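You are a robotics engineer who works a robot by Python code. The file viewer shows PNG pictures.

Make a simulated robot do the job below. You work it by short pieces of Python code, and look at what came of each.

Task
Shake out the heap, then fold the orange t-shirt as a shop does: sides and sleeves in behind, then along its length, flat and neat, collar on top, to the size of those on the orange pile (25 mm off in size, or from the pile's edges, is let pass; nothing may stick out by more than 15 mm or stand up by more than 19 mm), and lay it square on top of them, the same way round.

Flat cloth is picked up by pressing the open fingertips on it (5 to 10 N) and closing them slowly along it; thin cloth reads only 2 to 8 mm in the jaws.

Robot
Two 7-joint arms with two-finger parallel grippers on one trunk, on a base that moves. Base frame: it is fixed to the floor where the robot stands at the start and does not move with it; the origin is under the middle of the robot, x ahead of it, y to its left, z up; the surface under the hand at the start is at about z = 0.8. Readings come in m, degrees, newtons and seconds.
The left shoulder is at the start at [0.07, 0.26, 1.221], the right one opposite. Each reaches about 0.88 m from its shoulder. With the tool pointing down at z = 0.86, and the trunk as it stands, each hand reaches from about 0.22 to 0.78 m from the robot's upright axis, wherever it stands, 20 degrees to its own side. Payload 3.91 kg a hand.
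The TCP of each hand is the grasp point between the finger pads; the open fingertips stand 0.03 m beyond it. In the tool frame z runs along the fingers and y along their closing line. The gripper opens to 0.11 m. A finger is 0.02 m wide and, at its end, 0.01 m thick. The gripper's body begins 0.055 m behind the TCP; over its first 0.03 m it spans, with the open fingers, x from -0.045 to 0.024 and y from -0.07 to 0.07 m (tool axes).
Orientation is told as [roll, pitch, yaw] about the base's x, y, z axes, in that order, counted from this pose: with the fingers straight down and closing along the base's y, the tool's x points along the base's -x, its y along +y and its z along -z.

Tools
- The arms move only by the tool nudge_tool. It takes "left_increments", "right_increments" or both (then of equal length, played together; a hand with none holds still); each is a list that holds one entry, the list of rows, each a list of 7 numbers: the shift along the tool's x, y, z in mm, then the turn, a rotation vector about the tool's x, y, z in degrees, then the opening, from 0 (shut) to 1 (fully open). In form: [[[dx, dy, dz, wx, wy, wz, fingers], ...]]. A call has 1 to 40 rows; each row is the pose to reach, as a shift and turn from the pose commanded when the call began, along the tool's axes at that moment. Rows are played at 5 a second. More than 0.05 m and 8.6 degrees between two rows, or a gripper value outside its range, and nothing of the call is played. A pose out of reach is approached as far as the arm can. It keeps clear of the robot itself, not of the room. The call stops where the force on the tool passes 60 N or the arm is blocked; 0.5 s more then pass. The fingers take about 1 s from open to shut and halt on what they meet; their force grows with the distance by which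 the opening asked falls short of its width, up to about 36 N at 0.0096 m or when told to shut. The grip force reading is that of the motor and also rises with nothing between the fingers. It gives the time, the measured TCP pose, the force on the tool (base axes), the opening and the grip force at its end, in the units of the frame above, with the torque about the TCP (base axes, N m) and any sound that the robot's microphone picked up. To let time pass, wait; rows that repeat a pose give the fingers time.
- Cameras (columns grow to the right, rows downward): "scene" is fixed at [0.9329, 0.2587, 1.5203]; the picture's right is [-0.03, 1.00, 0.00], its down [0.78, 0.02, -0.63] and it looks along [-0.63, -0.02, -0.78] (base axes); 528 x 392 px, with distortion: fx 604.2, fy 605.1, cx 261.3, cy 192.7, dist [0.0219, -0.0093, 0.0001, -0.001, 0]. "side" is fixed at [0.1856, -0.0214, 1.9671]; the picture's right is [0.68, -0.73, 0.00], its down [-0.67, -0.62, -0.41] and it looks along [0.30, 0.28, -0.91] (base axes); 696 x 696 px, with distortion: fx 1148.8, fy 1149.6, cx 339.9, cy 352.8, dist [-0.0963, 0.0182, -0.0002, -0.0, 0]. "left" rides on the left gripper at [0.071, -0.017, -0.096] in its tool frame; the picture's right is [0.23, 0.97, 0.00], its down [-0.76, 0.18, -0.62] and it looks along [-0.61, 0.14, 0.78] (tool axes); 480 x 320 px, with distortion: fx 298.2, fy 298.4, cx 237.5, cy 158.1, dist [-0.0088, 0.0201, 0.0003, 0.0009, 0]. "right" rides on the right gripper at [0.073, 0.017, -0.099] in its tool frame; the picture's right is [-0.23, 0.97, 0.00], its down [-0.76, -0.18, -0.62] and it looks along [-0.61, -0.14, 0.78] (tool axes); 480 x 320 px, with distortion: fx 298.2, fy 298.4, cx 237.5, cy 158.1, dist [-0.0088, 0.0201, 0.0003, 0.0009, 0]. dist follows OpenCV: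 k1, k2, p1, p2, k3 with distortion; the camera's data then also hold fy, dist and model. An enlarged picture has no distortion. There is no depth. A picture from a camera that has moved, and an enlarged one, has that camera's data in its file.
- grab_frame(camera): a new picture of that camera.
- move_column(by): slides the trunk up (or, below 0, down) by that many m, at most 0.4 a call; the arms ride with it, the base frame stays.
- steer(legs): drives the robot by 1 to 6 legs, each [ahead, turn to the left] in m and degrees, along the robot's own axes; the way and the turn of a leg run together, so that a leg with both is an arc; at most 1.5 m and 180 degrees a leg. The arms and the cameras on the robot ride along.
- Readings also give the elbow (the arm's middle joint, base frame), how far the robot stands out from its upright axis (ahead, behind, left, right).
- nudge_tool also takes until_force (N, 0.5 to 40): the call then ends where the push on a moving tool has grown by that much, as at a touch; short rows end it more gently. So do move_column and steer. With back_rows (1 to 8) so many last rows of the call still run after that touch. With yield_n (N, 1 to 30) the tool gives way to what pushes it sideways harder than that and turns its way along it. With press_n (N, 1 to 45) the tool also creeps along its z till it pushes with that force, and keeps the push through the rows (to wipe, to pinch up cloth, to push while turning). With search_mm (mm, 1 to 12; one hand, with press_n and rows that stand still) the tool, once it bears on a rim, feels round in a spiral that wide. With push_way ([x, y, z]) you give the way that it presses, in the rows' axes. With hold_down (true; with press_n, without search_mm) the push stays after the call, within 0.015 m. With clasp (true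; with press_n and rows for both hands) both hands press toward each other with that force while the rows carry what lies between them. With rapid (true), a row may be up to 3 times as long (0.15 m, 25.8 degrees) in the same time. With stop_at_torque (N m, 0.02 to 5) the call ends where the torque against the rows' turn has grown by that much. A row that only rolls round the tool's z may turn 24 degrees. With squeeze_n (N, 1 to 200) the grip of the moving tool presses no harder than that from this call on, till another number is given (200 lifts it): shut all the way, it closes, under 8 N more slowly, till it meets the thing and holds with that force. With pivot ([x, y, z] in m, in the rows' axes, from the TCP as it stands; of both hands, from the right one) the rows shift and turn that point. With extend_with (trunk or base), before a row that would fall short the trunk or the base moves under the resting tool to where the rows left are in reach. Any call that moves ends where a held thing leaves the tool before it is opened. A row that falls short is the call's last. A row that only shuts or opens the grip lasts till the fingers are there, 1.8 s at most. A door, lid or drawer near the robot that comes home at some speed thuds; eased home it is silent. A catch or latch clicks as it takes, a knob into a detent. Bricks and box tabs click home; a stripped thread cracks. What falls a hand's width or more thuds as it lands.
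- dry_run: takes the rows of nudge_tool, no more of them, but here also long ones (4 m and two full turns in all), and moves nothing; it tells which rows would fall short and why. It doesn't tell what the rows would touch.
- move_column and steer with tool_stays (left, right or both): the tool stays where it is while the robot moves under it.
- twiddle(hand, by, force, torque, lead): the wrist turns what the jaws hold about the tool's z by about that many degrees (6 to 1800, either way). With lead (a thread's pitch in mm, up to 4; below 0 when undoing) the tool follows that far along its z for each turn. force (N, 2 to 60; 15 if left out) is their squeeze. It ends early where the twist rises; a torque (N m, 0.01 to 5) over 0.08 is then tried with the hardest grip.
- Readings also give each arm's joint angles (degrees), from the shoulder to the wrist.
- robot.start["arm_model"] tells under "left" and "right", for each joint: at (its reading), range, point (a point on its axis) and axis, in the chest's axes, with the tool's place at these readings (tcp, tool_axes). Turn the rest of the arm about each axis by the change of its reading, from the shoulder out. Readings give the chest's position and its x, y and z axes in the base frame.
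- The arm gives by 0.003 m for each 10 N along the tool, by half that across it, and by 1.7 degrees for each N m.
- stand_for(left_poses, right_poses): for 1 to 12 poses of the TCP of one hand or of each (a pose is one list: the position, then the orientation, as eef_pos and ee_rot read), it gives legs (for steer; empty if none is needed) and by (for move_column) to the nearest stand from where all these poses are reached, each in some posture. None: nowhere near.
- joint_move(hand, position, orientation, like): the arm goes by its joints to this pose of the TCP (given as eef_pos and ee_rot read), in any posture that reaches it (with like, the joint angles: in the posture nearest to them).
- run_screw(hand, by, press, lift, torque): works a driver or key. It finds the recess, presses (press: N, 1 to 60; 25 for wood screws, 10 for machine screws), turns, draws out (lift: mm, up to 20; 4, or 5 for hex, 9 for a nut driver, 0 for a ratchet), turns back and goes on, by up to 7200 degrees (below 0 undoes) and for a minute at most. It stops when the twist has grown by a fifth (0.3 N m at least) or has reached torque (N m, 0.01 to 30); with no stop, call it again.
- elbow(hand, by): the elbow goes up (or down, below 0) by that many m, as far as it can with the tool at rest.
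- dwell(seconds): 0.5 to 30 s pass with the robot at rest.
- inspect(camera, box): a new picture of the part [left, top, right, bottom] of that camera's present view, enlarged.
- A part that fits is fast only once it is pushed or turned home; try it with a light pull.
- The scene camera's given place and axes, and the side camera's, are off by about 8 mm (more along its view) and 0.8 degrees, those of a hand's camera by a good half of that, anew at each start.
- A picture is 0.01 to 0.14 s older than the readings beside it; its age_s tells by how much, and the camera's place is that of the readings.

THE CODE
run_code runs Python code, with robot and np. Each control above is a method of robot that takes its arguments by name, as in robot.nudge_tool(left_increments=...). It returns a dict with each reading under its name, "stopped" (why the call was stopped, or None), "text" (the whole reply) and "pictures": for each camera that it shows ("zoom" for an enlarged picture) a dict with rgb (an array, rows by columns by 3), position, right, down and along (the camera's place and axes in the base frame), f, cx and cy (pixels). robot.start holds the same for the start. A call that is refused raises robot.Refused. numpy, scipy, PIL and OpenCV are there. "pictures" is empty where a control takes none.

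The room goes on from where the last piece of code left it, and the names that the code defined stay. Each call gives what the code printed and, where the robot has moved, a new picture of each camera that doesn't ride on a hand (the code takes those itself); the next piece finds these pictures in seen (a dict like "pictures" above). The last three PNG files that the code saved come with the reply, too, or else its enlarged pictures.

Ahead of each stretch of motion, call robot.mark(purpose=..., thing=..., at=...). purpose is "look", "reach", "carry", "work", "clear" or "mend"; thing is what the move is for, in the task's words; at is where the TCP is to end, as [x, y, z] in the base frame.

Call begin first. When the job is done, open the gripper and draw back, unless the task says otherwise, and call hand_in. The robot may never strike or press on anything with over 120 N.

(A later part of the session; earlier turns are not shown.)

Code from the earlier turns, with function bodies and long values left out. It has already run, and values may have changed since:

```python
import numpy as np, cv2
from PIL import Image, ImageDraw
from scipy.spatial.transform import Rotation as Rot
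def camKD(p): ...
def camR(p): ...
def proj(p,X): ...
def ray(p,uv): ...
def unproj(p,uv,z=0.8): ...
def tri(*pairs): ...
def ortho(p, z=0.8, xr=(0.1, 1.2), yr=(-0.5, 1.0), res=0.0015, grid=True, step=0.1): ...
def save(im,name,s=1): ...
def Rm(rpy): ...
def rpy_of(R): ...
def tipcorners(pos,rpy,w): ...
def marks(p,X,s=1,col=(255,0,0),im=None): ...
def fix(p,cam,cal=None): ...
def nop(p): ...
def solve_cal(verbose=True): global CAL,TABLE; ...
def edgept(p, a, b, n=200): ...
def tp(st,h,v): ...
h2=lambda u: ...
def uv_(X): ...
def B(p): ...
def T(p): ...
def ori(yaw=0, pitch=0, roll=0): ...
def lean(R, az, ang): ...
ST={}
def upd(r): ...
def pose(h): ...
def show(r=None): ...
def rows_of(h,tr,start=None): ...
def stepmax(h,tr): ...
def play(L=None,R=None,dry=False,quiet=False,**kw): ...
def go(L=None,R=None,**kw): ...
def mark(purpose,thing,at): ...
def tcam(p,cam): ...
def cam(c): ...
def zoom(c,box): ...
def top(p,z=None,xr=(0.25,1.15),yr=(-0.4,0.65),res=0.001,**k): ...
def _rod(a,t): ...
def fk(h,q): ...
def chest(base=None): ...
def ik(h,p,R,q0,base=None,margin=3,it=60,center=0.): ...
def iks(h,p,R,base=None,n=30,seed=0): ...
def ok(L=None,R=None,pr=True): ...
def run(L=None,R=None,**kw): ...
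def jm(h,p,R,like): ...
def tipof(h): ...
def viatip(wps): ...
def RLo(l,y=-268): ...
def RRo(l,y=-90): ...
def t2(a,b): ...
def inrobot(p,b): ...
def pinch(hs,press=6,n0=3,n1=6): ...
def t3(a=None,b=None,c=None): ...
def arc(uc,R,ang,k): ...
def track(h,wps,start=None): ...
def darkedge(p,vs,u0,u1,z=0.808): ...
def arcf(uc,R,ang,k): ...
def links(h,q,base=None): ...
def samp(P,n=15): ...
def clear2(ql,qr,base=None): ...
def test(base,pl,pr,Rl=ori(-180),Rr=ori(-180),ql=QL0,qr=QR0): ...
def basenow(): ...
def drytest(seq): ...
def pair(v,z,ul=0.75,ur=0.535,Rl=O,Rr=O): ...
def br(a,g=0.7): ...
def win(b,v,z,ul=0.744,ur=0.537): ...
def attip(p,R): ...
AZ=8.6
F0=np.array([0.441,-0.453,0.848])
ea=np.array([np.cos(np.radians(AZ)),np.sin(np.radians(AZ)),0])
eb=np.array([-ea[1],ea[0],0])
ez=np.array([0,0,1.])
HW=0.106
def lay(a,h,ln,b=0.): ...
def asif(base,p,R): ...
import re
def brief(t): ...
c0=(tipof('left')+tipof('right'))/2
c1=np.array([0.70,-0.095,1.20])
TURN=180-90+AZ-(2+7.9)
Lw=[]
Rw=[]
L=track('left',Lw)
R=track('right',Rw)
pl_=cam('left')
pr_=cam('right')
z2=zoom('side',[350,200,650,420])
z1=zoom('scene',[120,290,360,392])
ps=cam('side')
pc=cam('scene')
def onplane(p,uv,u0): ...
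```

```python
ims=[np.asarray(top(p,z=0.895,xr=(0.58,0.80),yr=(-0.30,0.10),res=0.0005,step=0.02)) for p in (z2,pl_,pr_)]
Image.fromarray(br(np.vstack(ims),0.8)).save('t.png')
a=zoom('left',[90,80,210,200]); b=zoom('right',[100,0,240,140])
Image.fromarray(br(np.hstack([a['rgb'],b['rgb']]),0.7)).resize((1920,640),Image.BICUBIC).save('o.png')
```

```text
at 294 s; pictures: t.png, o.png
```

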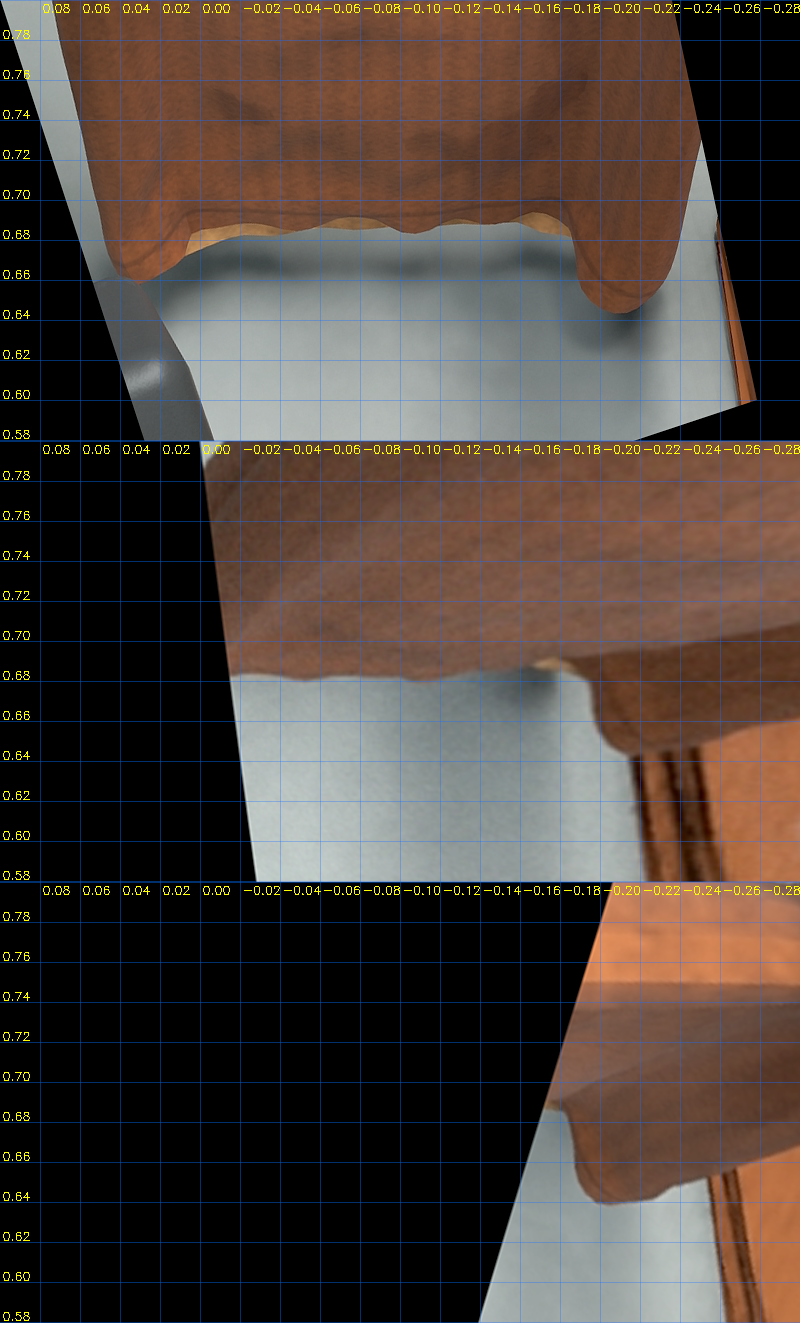

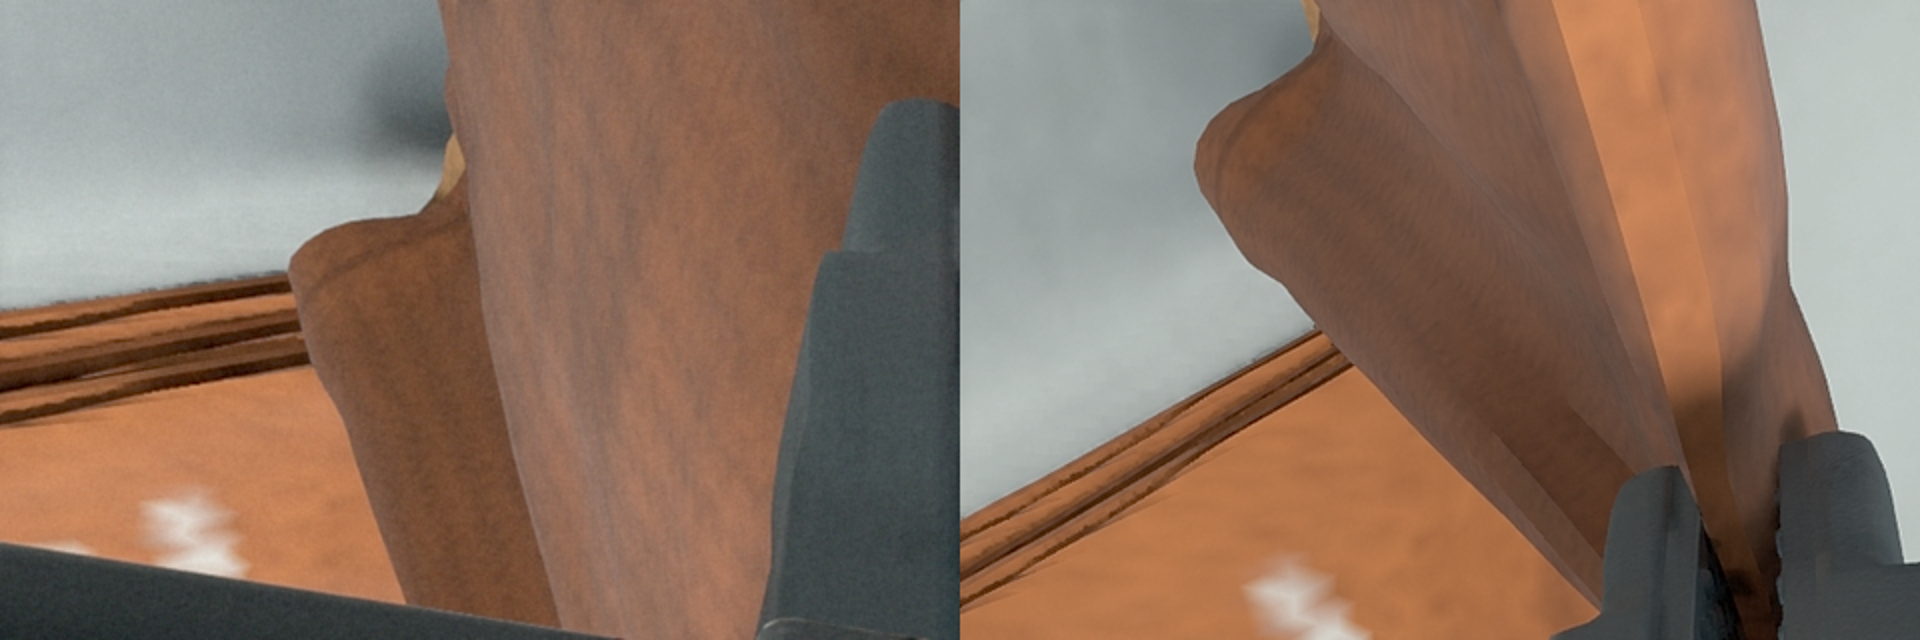

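```python
from scipy.optimize import fsolve
def drive(b,legs):
    u,v,h=b
    for d,t in legs:
        c=d if abs(t)<1e-6 else d*np.sin(np.radians(t)/2)/(np.radians(t)/2); m=np.radians(h+t/2); u+=c*np.cos(m); v+=c*np.sin(m); h+=t
    return np.array([u,v,h])
bn=basenow(); tgt=np.array([0.032,-0.43,2.0])
mk=lambda x:[[-0.10,x[0]-bn[2]],[x[1],0],[-0.03,tgt[2]-x[0]]]
x=fsolve(lambda x:(drive(bn,mk(x))-tgt)[:2],[72,-0.33]); legs=[[round(float(a),3),round(float(b),1)] for a,b in mk(x)]; print(legs,drive(bn,legs))
# clearance of the arms to the scene camera on the way
CAM=np.array([0.957,-0.148,1.52]); dm=9
for f in np.linspace(0,1,21):
    b=drive(bn,[[legs[0][0]*f,legs[0][1]*f]])
    for h in('left','right'): dm=min(dm,np.linalg.norm(samp(links(h,ST[h+'_joint angles'],(*b,1.322)))-CAM,axis=1).min())
print('cam clearance',dm)
```

```text
[[-0.1, 82.2], [-0.345, 0.0], [-0.03, -72.3]] [ 0.03163886 -0.43022335  1.97      ]
cam clearance 0.3079018858005469
at 294 s; pictures: none, as the robot has not moved
```

```python
r=upd(robot.move_column(by=0.10)); show(r)
r=upd(robot.steer(legs=legs)); show(r)
pl_=cam('left'); pr_=cam('right')
Image.fromarray(br(np.hstack([pl_['rgb'],pr_['rgb']]),0.9)).resize((1920,640),Image.BICUBIC).save('o.png')
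ims=[np.asarray(top(p,z=0.848,xr=(0.38,0.84),yr=(-0.64,-0.22),res=0.0007,step=0.05)) for p in (pl_,pr_)]
Image.fromarray(np.hstack(ims)).save('t.png')
```

```text
stopped: None
left [0.6936 0.0114 1.3269] ypr [-91.5   0.2  19.8] w 0.007 gf 26.9 F [-0.4 -0.6 -0.2] elb [0.56 0.25 1.62] q [143.5, 14.7, -107.8, 116.9, -69.4, 25.6, 107.5]
right [ 0.6894 -0.1999  1.328 ] ypr [-91.1   0.2  20.2] w 0.0067 gf 22.0 F [ 0.6 -0.3 -0.3] elb [ 0.48 -0.41  1.61] q [142.7, 16.1, -110.7, 113.3, -65.1, 24.1, -89.2]
t 295.4 base [ 0.224 -0.031] -7.9 chest z 1.3236
stopped: None
left [ 0.4827 -0.2902  1.3281] ypr [-79.1  -0.1  19.9] w 0.0068 gf 25.3 F [-0.1 -0.5 -0.1] elb [ 0.31 -0.08  1.62] q [143.5, 14.4, -107.7, 116.6, -69.8, 25.7, 107.1]
right [ 0.5239 -0.4974  1.3286] ypr [-79.    0.2  20.1] w 0.0065 gf 20.6 F [ 1.   0.2 -0.2] elb [ 0.36 -0.74  1.61] q [142.6, 16.0, -110.6, 113.0, -65.3, 24.3, -89.2]
t 305.1 base [ 0.03 -0.43] 4.2 chest z 1.3236
at 306 s; pictures: scene, side, o.png, t.png
```

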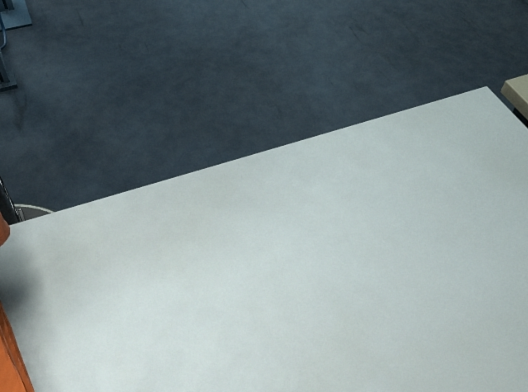

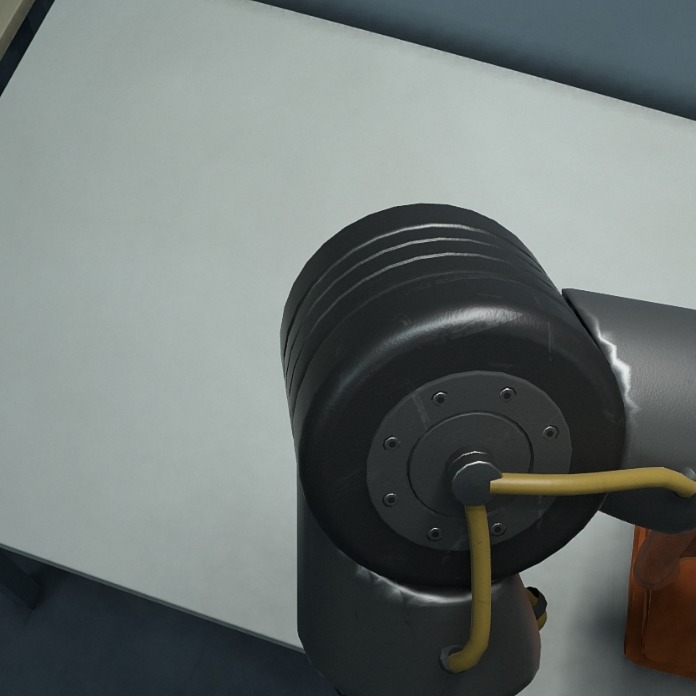

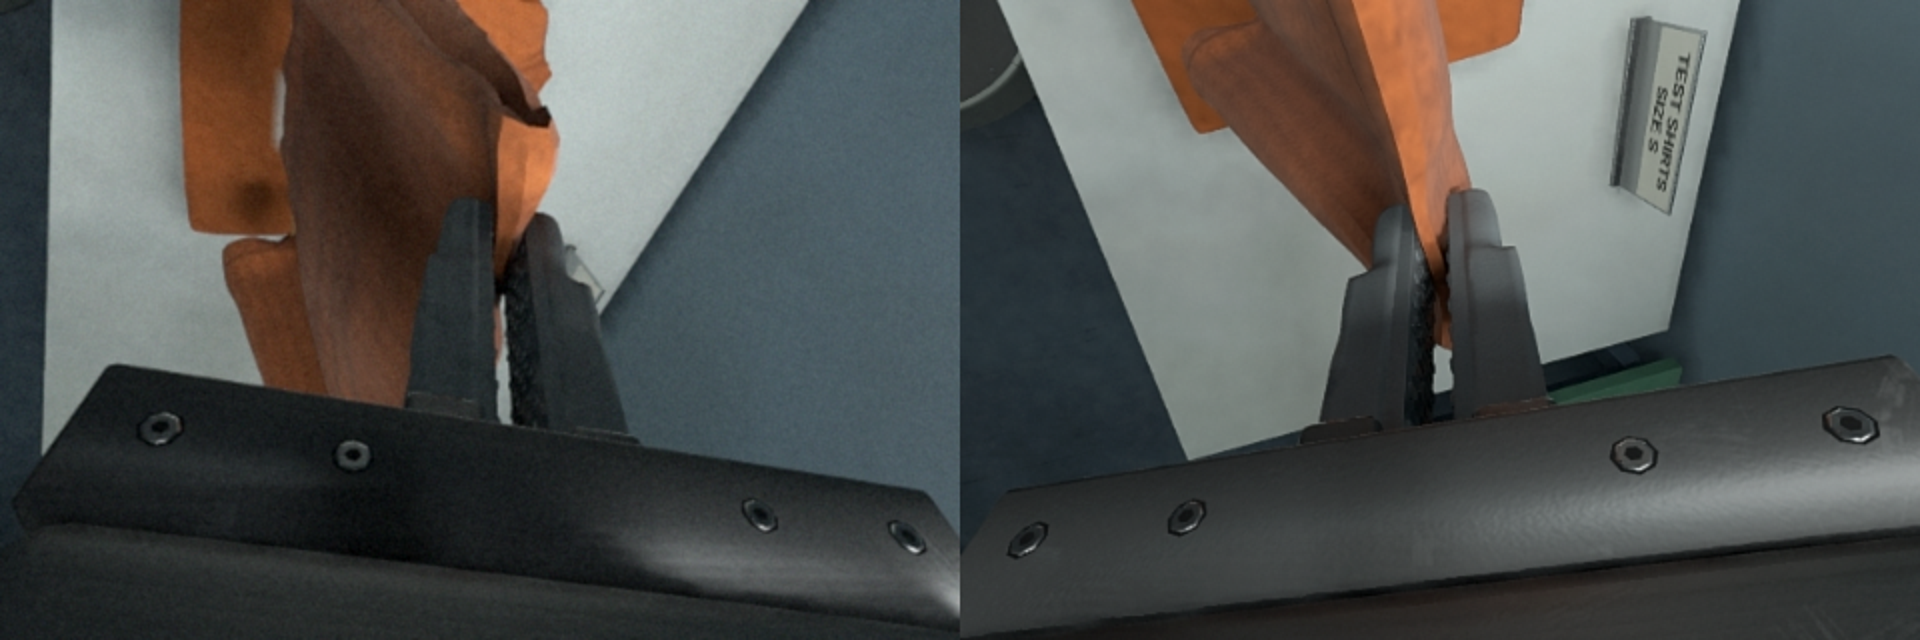

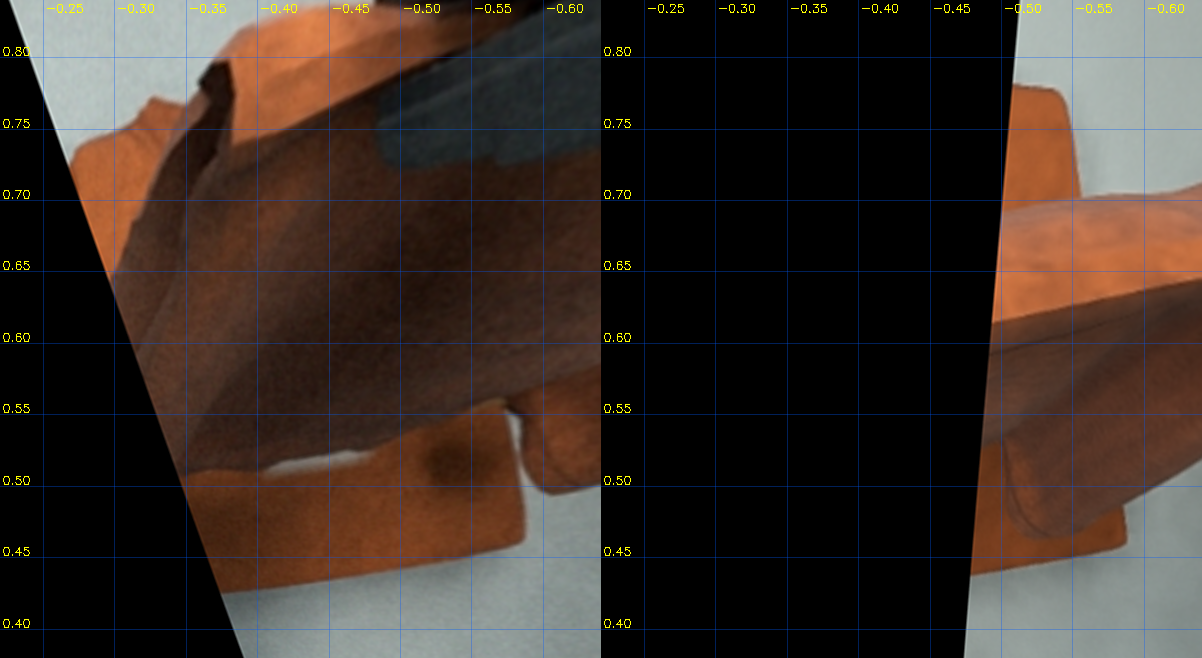

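```python
def laytr(pts):
    Lw=[];Rw=[]
    for n,a,h,ln,*rest in pts:
        g=rest[0] if rest else None; b=rest[1] if len(rest)>1 else 0.
        (p1,Q),(p2,_)=lay(a,h,ln,b); Lw.append((n,p1,Q,g)); Rw.append((n,p2,Q,g))
    return track('left',Lw),track('right',Rw)
c=(tipof('left')+tipof('right'))/2-F0; print(c@ea,c@eb,c[2])
L,R=laytr([(6,0.24,0.41,30),(5,0.36,0.36,35),(4,0.362,0.302,35),(4,0.30,0.272,35),(4,0.225,0.228,35),(5,0.148,0.160,35)])
mark('carry','folded orange t-shirt',lay(0.022,0.024,35)[0][0])
r=run(L,R)
pl_=cam('left'); pr_=cam('right')
Image.fromarray(br(np.hstack([pl_['rgb'],pr_['rgb']]),0.8)).resize((1920,640),Image.BICUBIC).save('o.png')
```

```text
0.08069500492679929 0.0495805368542042 0.4521593716147817
stopped: None
left [ 0.5541 -0.328   1.0324] ypr [-81.5  -0.   35. ] w 0.0067 gf 25.6 F [-0.3 -0.9  0.5] elb [ 0.45 -0.18  1.4 ] q [104.3, -1.7, -123.7, 111.6, -68.8, -30.1, 117.6]
right [ 0.5856 -0.5376  1.0329] ypr [-81.5   0.1  34.9] w 0.0063 gf 20.5 F [ 1.  -0.   0.1] elb [ 0.49 -0.75  1.4 ] q [103.9, 17.5, -125.1, 118.3, -58.1, -36.9, -87.6]
t 312.3 base [ 0.03 -0.43] 4.2 chest z 1.3237
at 313 s; pictures: scene, side, o.png
```

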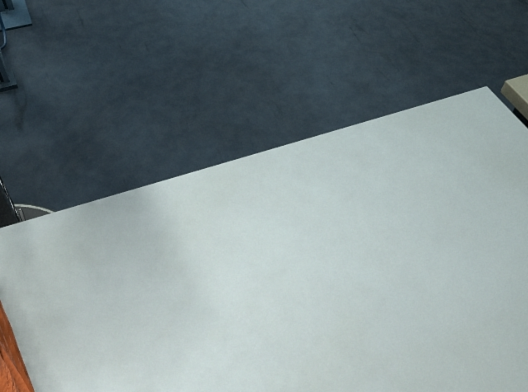

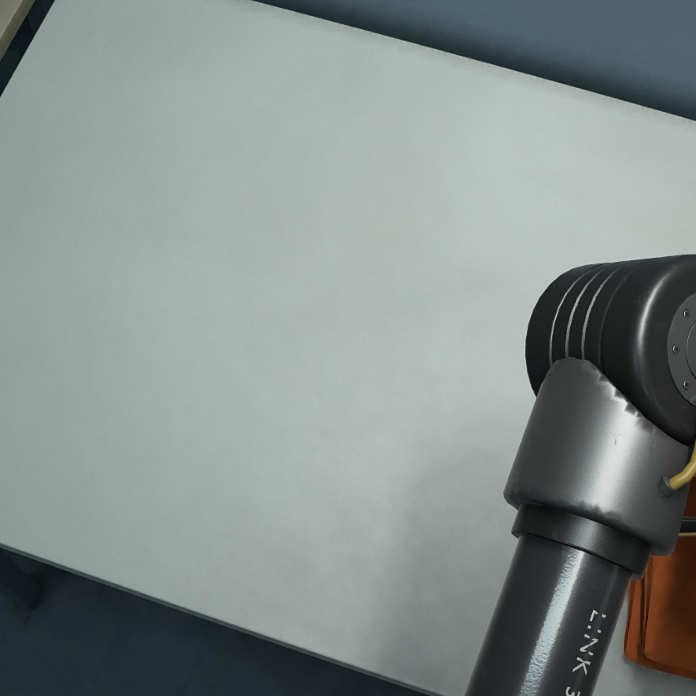

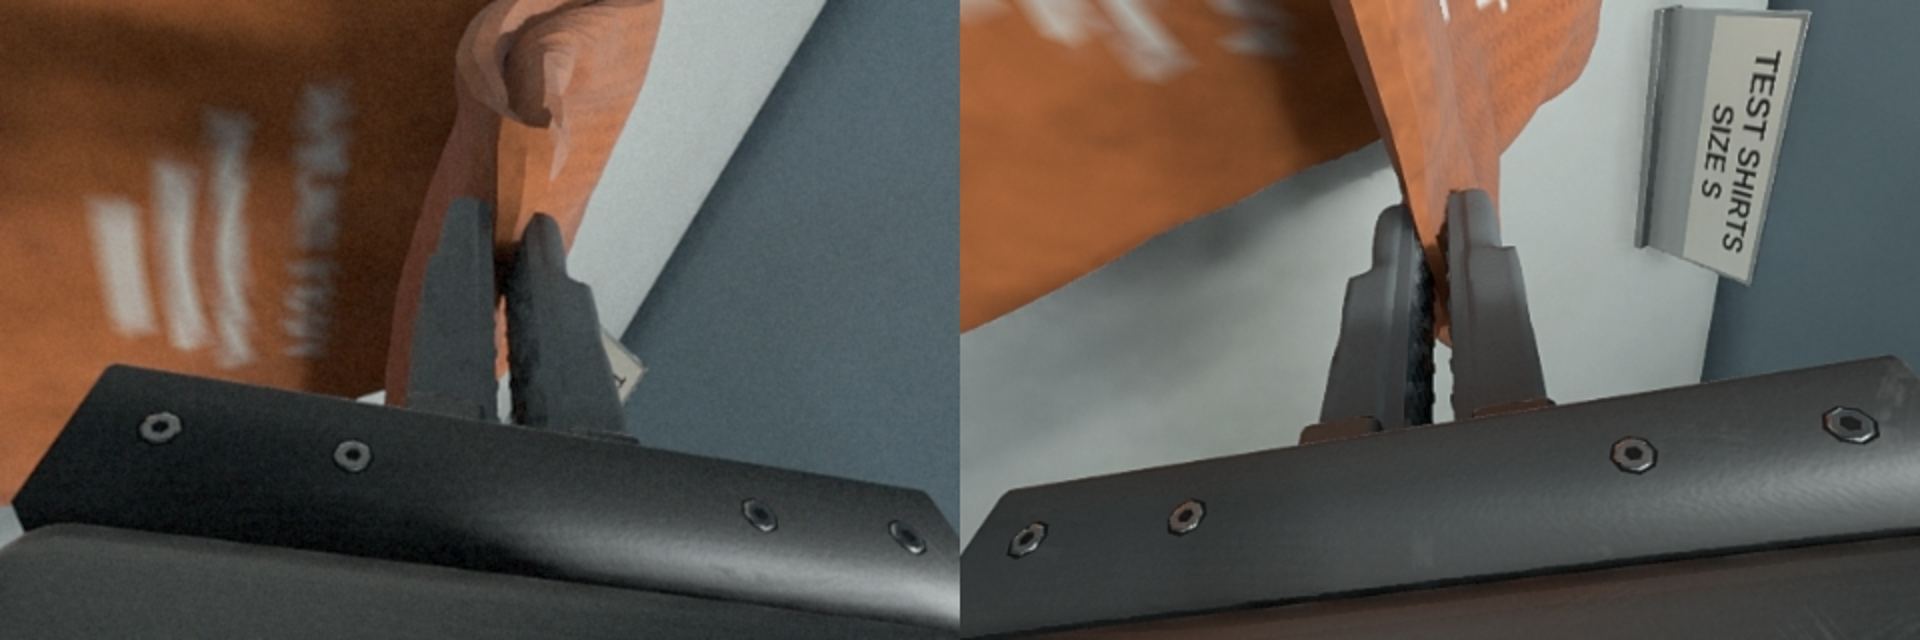

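```python
def pf(X): X=np.atleast_2d(X)-F0; return np.c_[X@ea,X@eb,X[:,2]].round(4)
for z in (0.86,0.875,0.89): print(z,pf(unproj(pr_,((1582-960)/2,80/2),z)),pf(unproj(pr_,((1540-960)/2,105/2),z)),pf(unproj(pr_,((1600-960)/2,5/2),z)))
print('pile corners',pf([[0.420,-0.322,0.848],[0.459,-0.591,0.848],[0.730,-0.270,0.848],[0.776,-0.540,0.848],[0.773,-0.325,0.848],[0.795,-0.466,0.848]]))
b=zoom('right',[200,0,350,120]); save(br(b['rgb'],0.8),'z1.png',2)
```

```text
0.86 [[ 0.3441 -0.1579  0.012 ]] [[ 0.3102 -0.1597  0.012 ]] [[ 0.3623 -0.1222  0.012 ]]
0.875 [[ 0.3296 -0.1507  0.027 ]] [[ 0.2976 -0.1524  0.027 ]] [[ 0.3468 -0.117   0.027 ]]
0.89 [[ 0.3151 -0.1435  0.042 ]] [[ 0.285  -0.1451  0.042 ]] [[ 0.3312 -0.1118  0.042 ]]
pile corners [[-0.0012  0.1327  0.    ]
 [-0.0028 -0.1391  0.    ]
 [ 0.3131  0.1377  0.    ]
 [ 0.3182 -0.1361  0.    ]
 [ 0.3474  0.0769  0.    ]
 [ 0.3481 -0.0658  0.    ]]
at 313 s; pictures: z1.png
```

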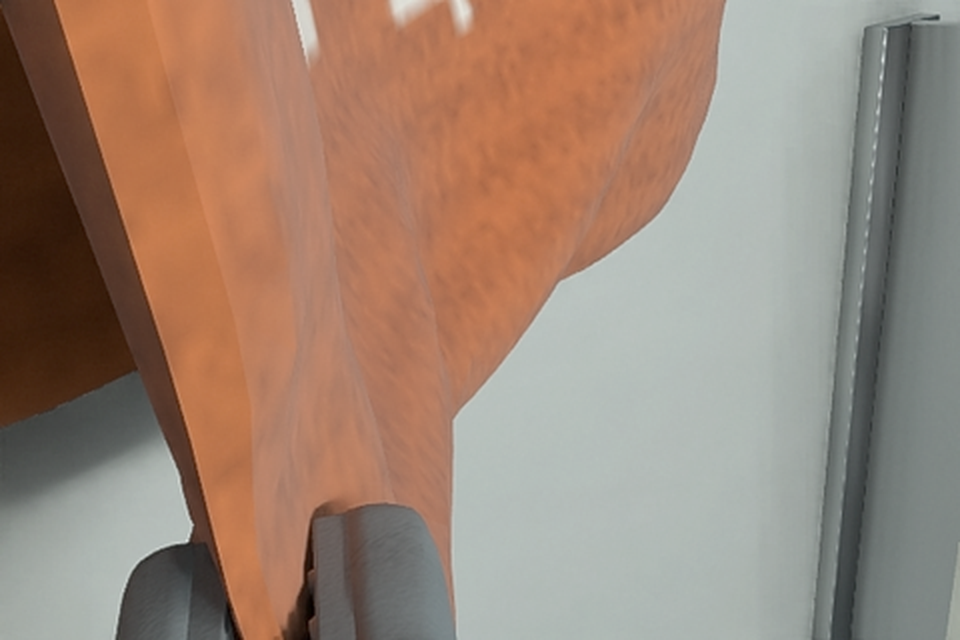

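```python
L,R=laytr([(4,0.092,0.102,35,None,0.001),(3,0.056,0.060,35,None,0.002),(4,0.026,0.028,35,None,0.002)])
r=run(L,R)
pl_=cam('left'); pr_=cam('right')
Image.fromarray(br(np.hstack([pl_['rgb'],pr_['rgb']]),0.8)).resize((1920,640),Image.BICUBIC).save('o.png')
z2=zoom('side',[520,330,696,690]); save(br(z2['rgb'],0.8),'z2.png',1.3)
z1=zoom('scene',[0,250,120,392]); save(br(z1['rgb'],0.8),'z1.png',1.5)
```

```text
stopped: None
left [ 0.4337 -0.3458  0.9012] ypr [-81.4  -0.   35.2] w 0.0068 gf 25.2 F [ 0.9 -0.9  1.9] elb [ 0.44 -0.28  1.27] q [85.4, -18.3, -137.0, 115.1, -81.2, -44.9, 149.6]
right [ 0.4661 -0.5553  0.9006] ypr [-81.3  -0.   35.2] w 0.0065 gf 21.2 F [2.  0.7 1.7] elb [ 0.5  -0.69  1.25] q [82.6, 8.3, -133.9, 124.6, -73.6, -63.2, -60.2]
t 315.9 base [ 0.03 -0.43] 4.2 chest z 1.3216
at 316 s; pictures: scene, side, o.png, z2.png, z1.png
```

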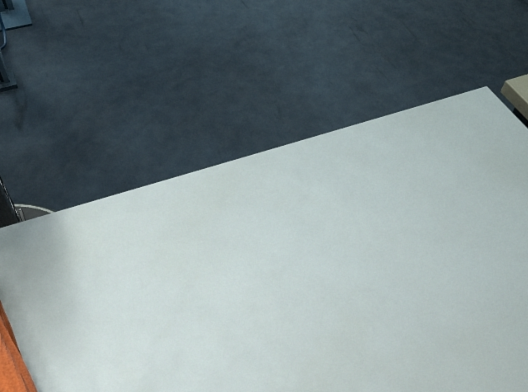

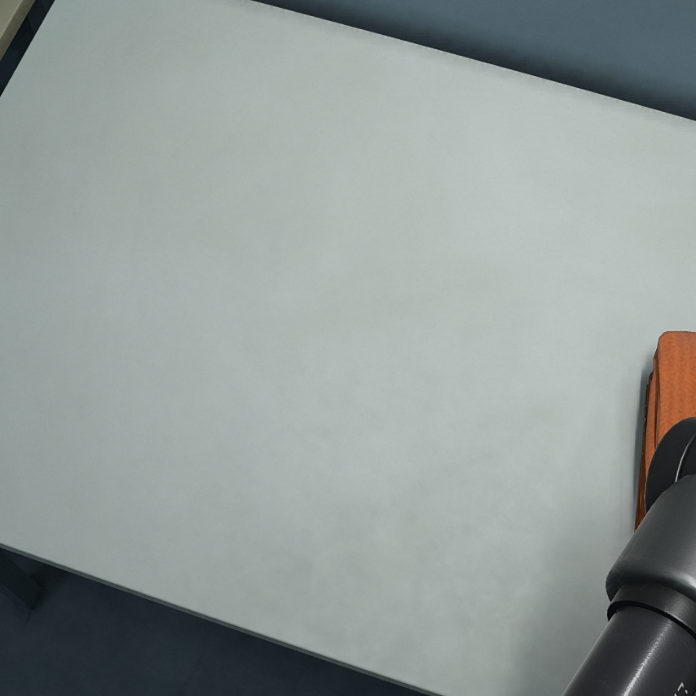

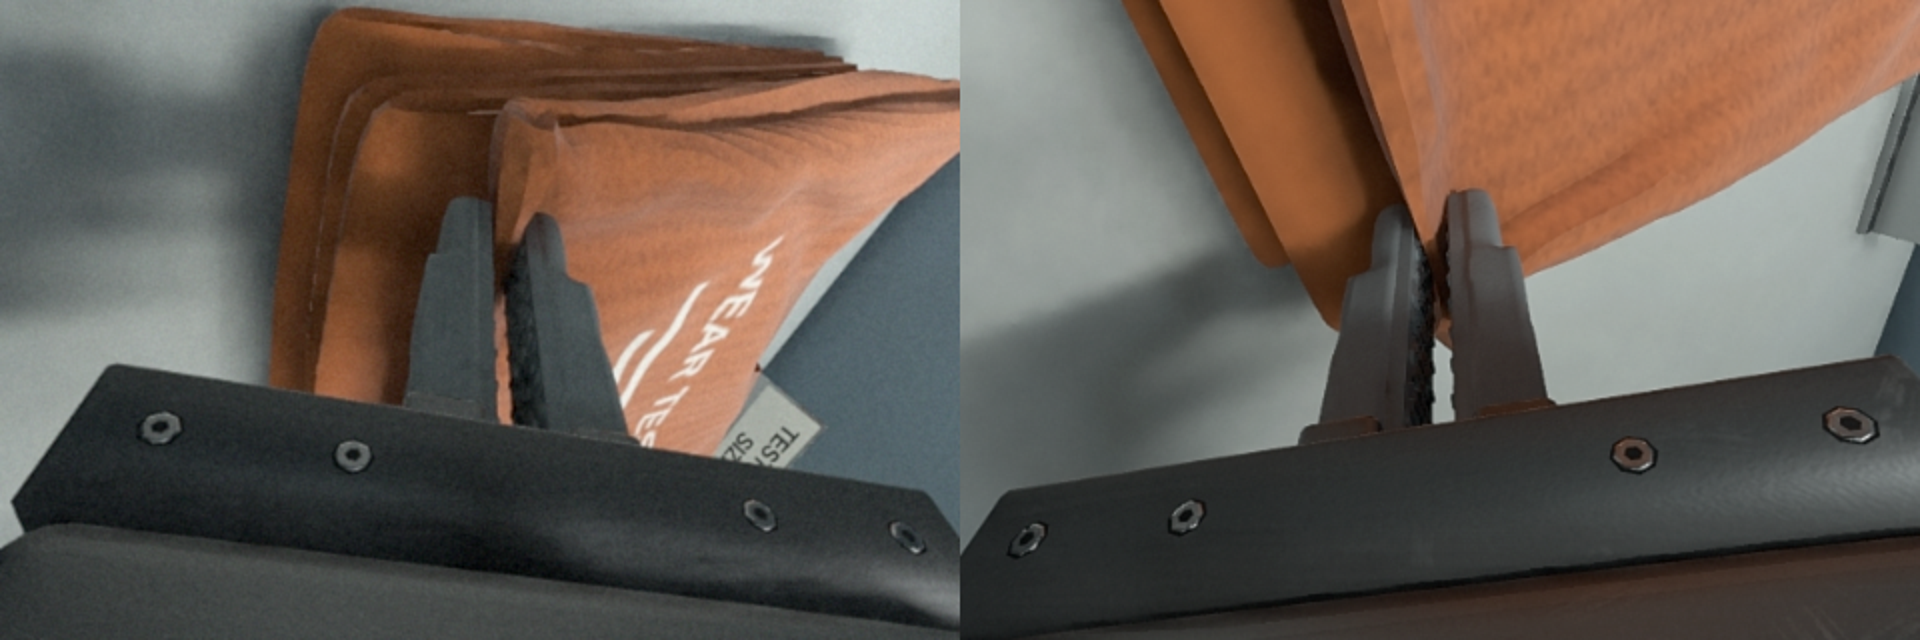

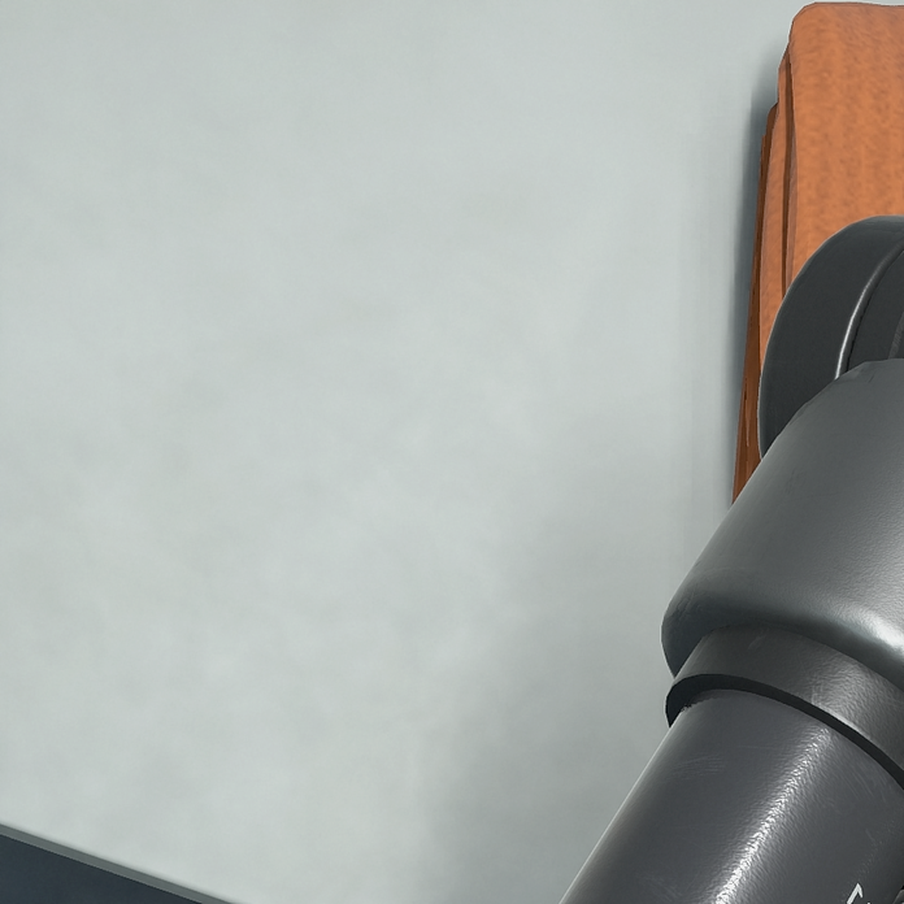

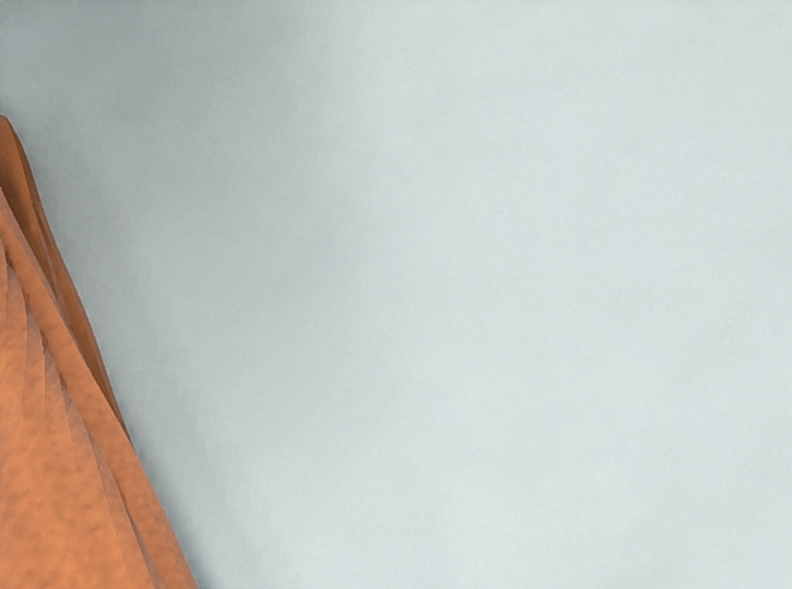

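```python
ps=cam('side'); pc=cam('scene')
def ptop(p,z,ar=(-0.06,0.42),brg=(-0.2,0.2),res=0.0006,outline=True):
    # top view in the pile's frame: up = along the pile, left = +b
    A=np.arange(ar[1],ar[0],-res); Bb=np.arange(brg[1],brg[0],-res); aa,bb=np.meshgrid(A,Bb,indexing='ij')
    X=F0[None]+aa.reshape(-1,1)*ea+bb.reshape(-1,1)*eb; X[:,2]=z
    uv=np.asarray(proj(p,X),np.float32).reshape(*aa.shape,2)
    behind=((X-np.array(p['position']))@np.array(p['along'])).reshape(aa.shape)<0.01; uv[behind]=-10
    im=cv2.remap(p['rgb'],uv[...,0],uv[...,1],cv2.INTER_CUBIC); im=br(im,0.85).copy()
    px=lambda a,b:(int(round((brg[1]-b)/res)),int(round((ar[1]-a)/res)))
    for a in np.arange(0,0.41,0.05): cv2.line(im,px(a,brg[1]),px(a,brg[1]-0.01),(255,255,0),1); cv2.putText(im,f'{a:.2f}',px(a,brg[1]-0.012),0,0.4,(255,255,0),1)
    for b in np.arange(-0.15,0.16,0.05): cv2.line(im,px(ar[1],b),px(ar[1]-0.01,b),(255,255,0),1); cv2.putText(im,f'{b:.2f}',px(ar[1]-0.018,b+0.01),0,0.4,(255,255,0),1)
    if outline: cv2.polylines(im,[np.array([px(*q) for q in [(-0.001,0.133),(0.313,0.138),(0.347,0.077),(0.348,-0.066),(0.318,-0.136),(-0.003,-0.139)]])],True,(0,255,255),1)
    return im
import cv2
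Image.fromarray(np.hstack([ptop(z2,0.878),ptop(pl_,0.878),ptop(pr_,0.878)])).save('t.png')
a=zoom('left',[240,0,480,160]); save(br(a['rgb'],0.8),'z1.png',2.5)
```

```text
at 316 s; pictures: z1.png
```

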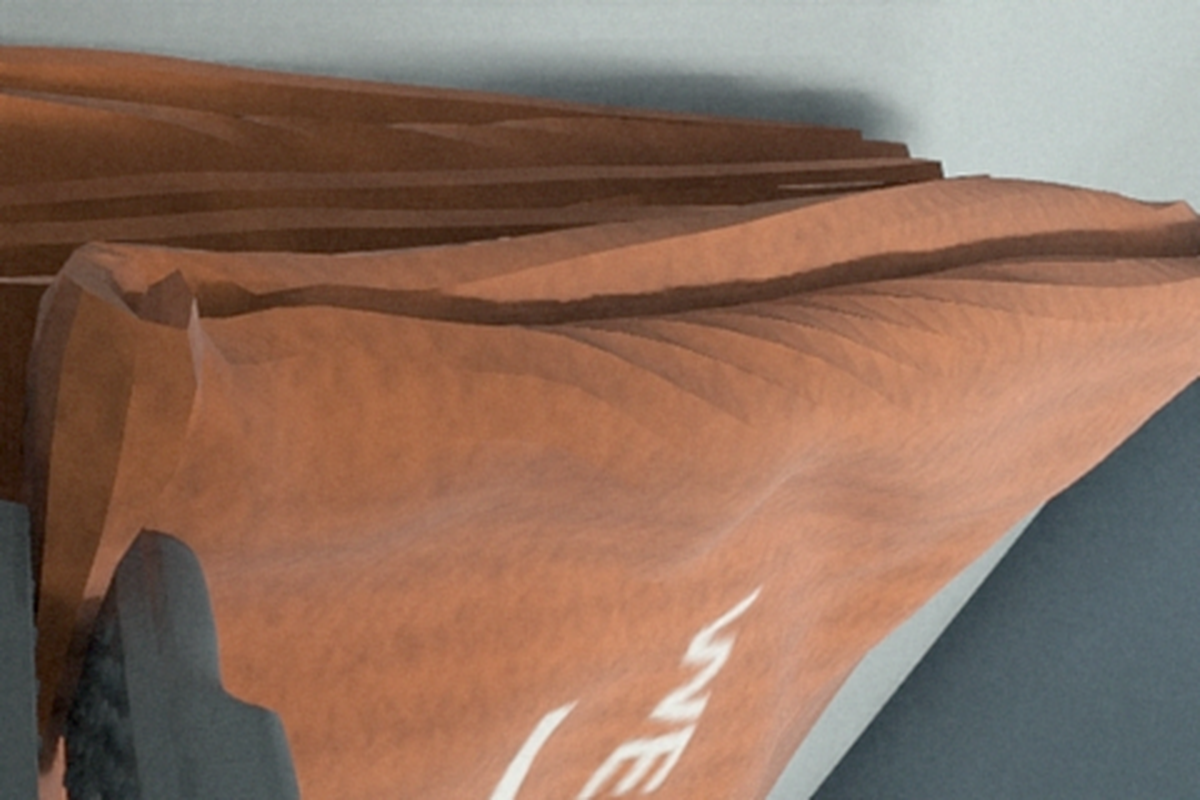

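View /workdir/runs/start0/t.png

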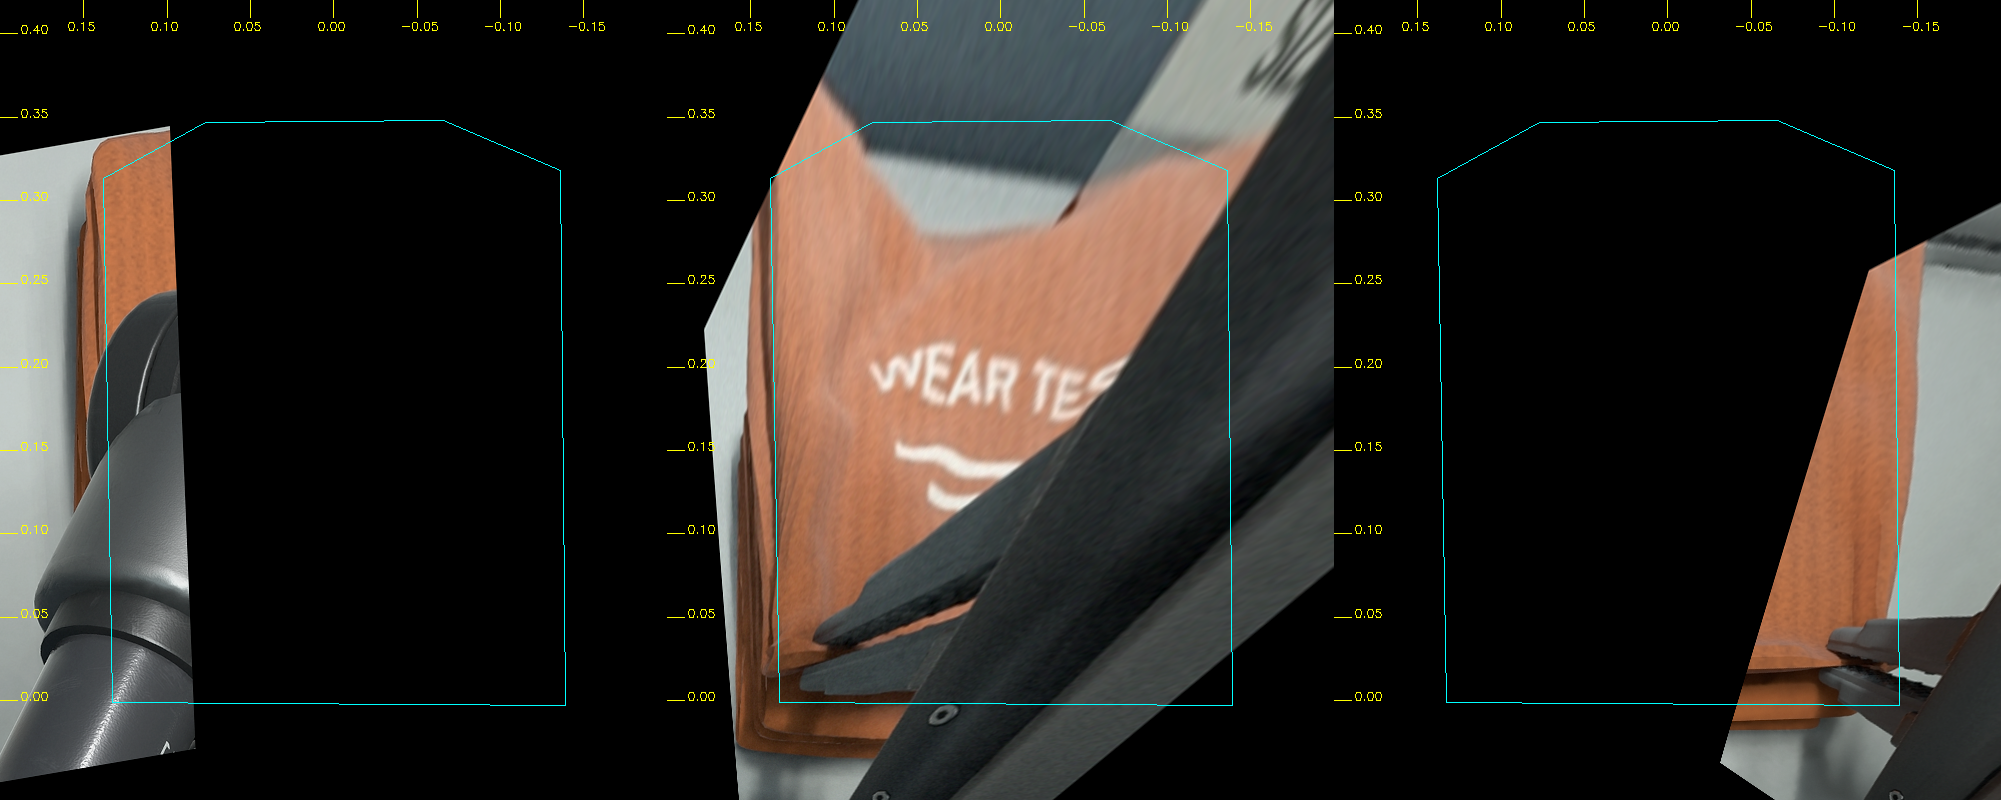

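```python
L,R=laytr([(3,0.018,0.024,32,0.0,0.003),(3,0.014,0.026,30,0.3,0.003),(3,-0.004,0.036,22,0.33,0.003),(4,0.005,0.11,10,0.33,0.003)])
mark('clear','folded orange t-shirt',L[-1][0])
r=run(L,R)
pl_=cam('left'); pr_=cam('right')
Image.fromarray(br(np.hstack([pl_['rgb'],pr_['rgb']]),0.8)).resize((1920,640),Image.BICUBIC).save('o.png')
Image.fromarray(np.hstack([ptop(cam('side'),0.872),ptop(pl_,0.872),ptop(pr_,0.872)])).save('t2.png')
```

```text
stopped: None
left [ 0.4241 -0.3445  0.9871] ypr [-81.3   0.2   9.7] w 0.0364 gf 0.1 F [ 0.1 -0.3  0.2] elb [ 0.46 -0.16  1.36] q [98.3, 0.5, -117.7, 121.0, -66.9, -14.9, 122.0]
right [ 0.4559 -0.5551  0.9876] ypr [-81.3  -0.   10. ] w 0.0362 gf 0.0 F [ 1.  -0.5  0.2] elb [ 0.49 -0.75  1.36] q [98.2, 18.5, -120.4, 128.2, -65.0, -20.2, -78.6]
t 319.2 base [ 0.03 -0.43] 4.2 chest z 1.3232
at 319 s; pictures: scene, side, o.png
```

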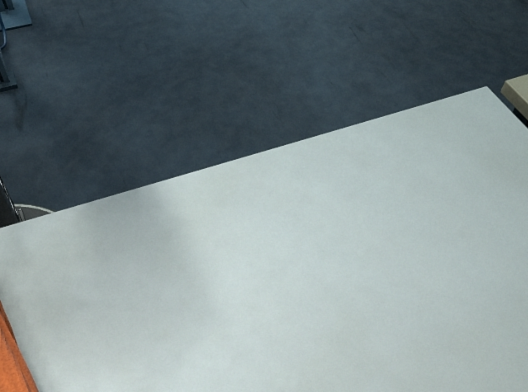

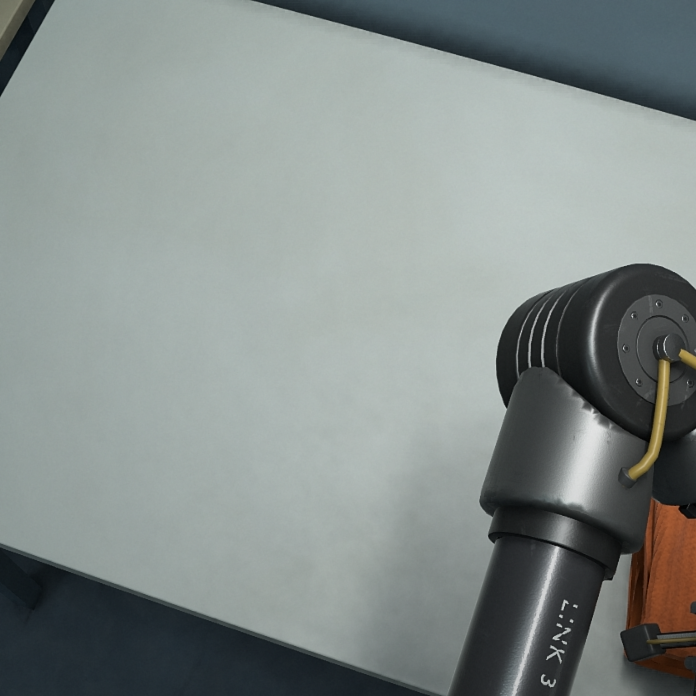

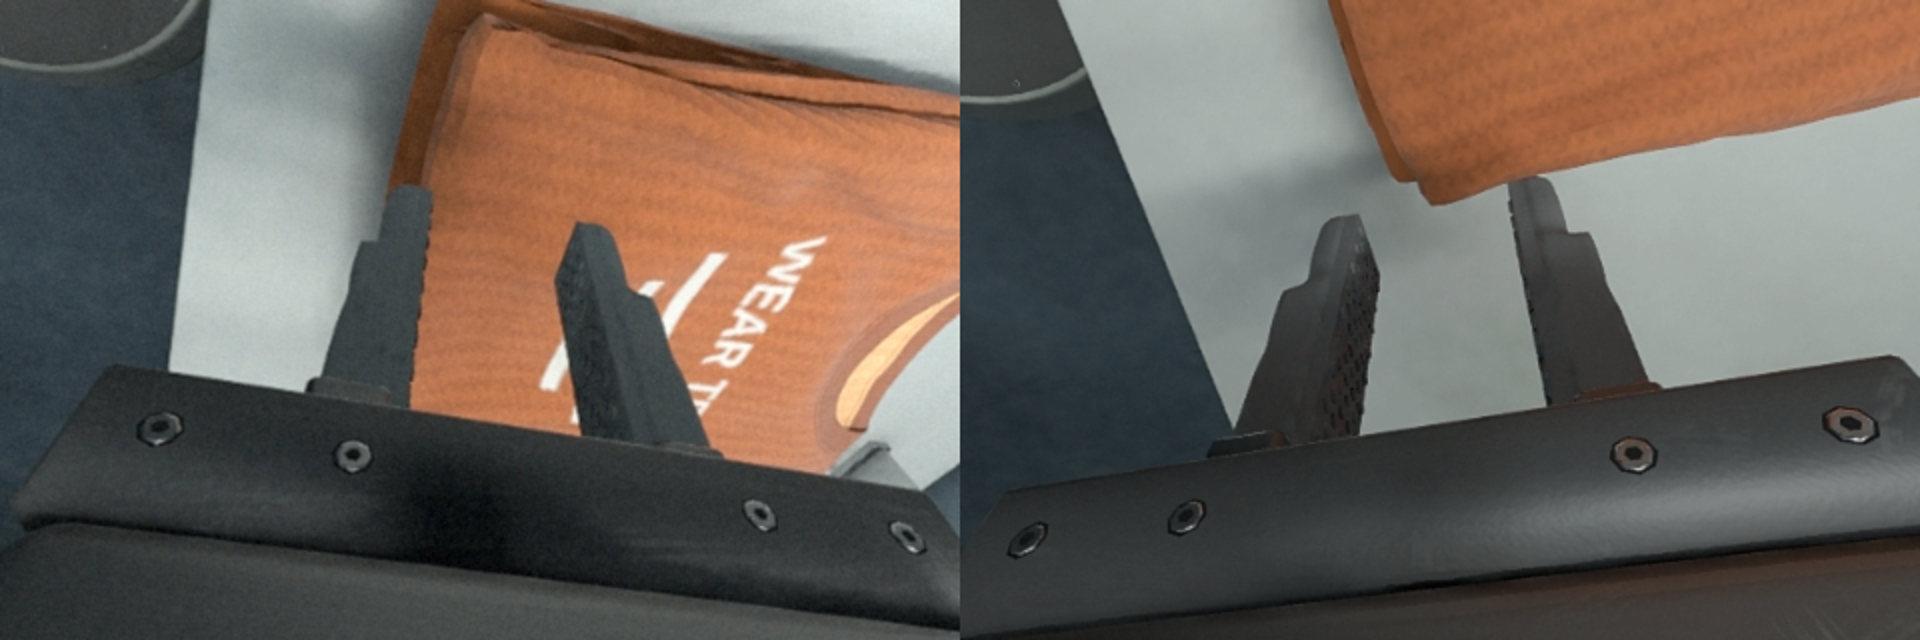

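```python
def P(a,b,h): return F0+a*ea+b*eb+h*ez
RLv=lean(ori(-90+AZ),AZ,3); pLv=P(0.13,0.15,0.33)
RRv=lean(lean(ori(-90+AZ),AZ+90,42),AZ,14); camR=P(0.14,-0.19,0.43); pRv=camR-RRv@np.array([0.073,0.017,-0.099])
print(pLv,pRv)
def fake(p0,h,p,Q):
    # the present picture's camera moved to a planned pose
    pc,Rc=pose(h); D=Q@Rc.T; q=dict(p0); q['position']=p+D@(np.array(p0['position'])-pc)
    for k in('right','down','along'): q[k]=D@np.array(p0[k])
    return q
C4=np.array([P(0,0.14,0.025),P(0,-0.14,0.025),P(0.36,-0.14,0.025),P(0.36,0.14,0.025)])
print(np.round(proj(fake(pl_,'left',pLv,RLv),C4)),np.round(proj(fake(pr_,'right',pRv,RRv),C4)))
L=track('left',[(8,pLv,RLv,1.0)]); R=track('right',[(8,pRv,RRv,1.0)])
print(brief(robot.dry_run(left_increments=[rows_of('left',L+[L[-1]]*(len(R)-len(L)))],right_increments=[rows_of('right',R+[R[-1]]*(len(L)-len(R)))])['text']),len(L),len(R))
```

```text
[ 0.54710803 -0.28524695  1.178     ] [ 0.61901704 -0.60610728  1.15510579]
Traceback (most recent call last):
  File "code124", line 11, in <module>
    print(np.round(proj(fake(pl_,'left',pLv,RLv),C4)),np.round(proj(fake(pr_,'right',pRv,RRv),C4)))
                   ~~~~^^^^^^^^^^^^^^^^^^^^^^^^^^^^^
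TypeError: 'numpy.ndarray' object is not callable
at 319 s; pictures: none, as the robot has not moved
```

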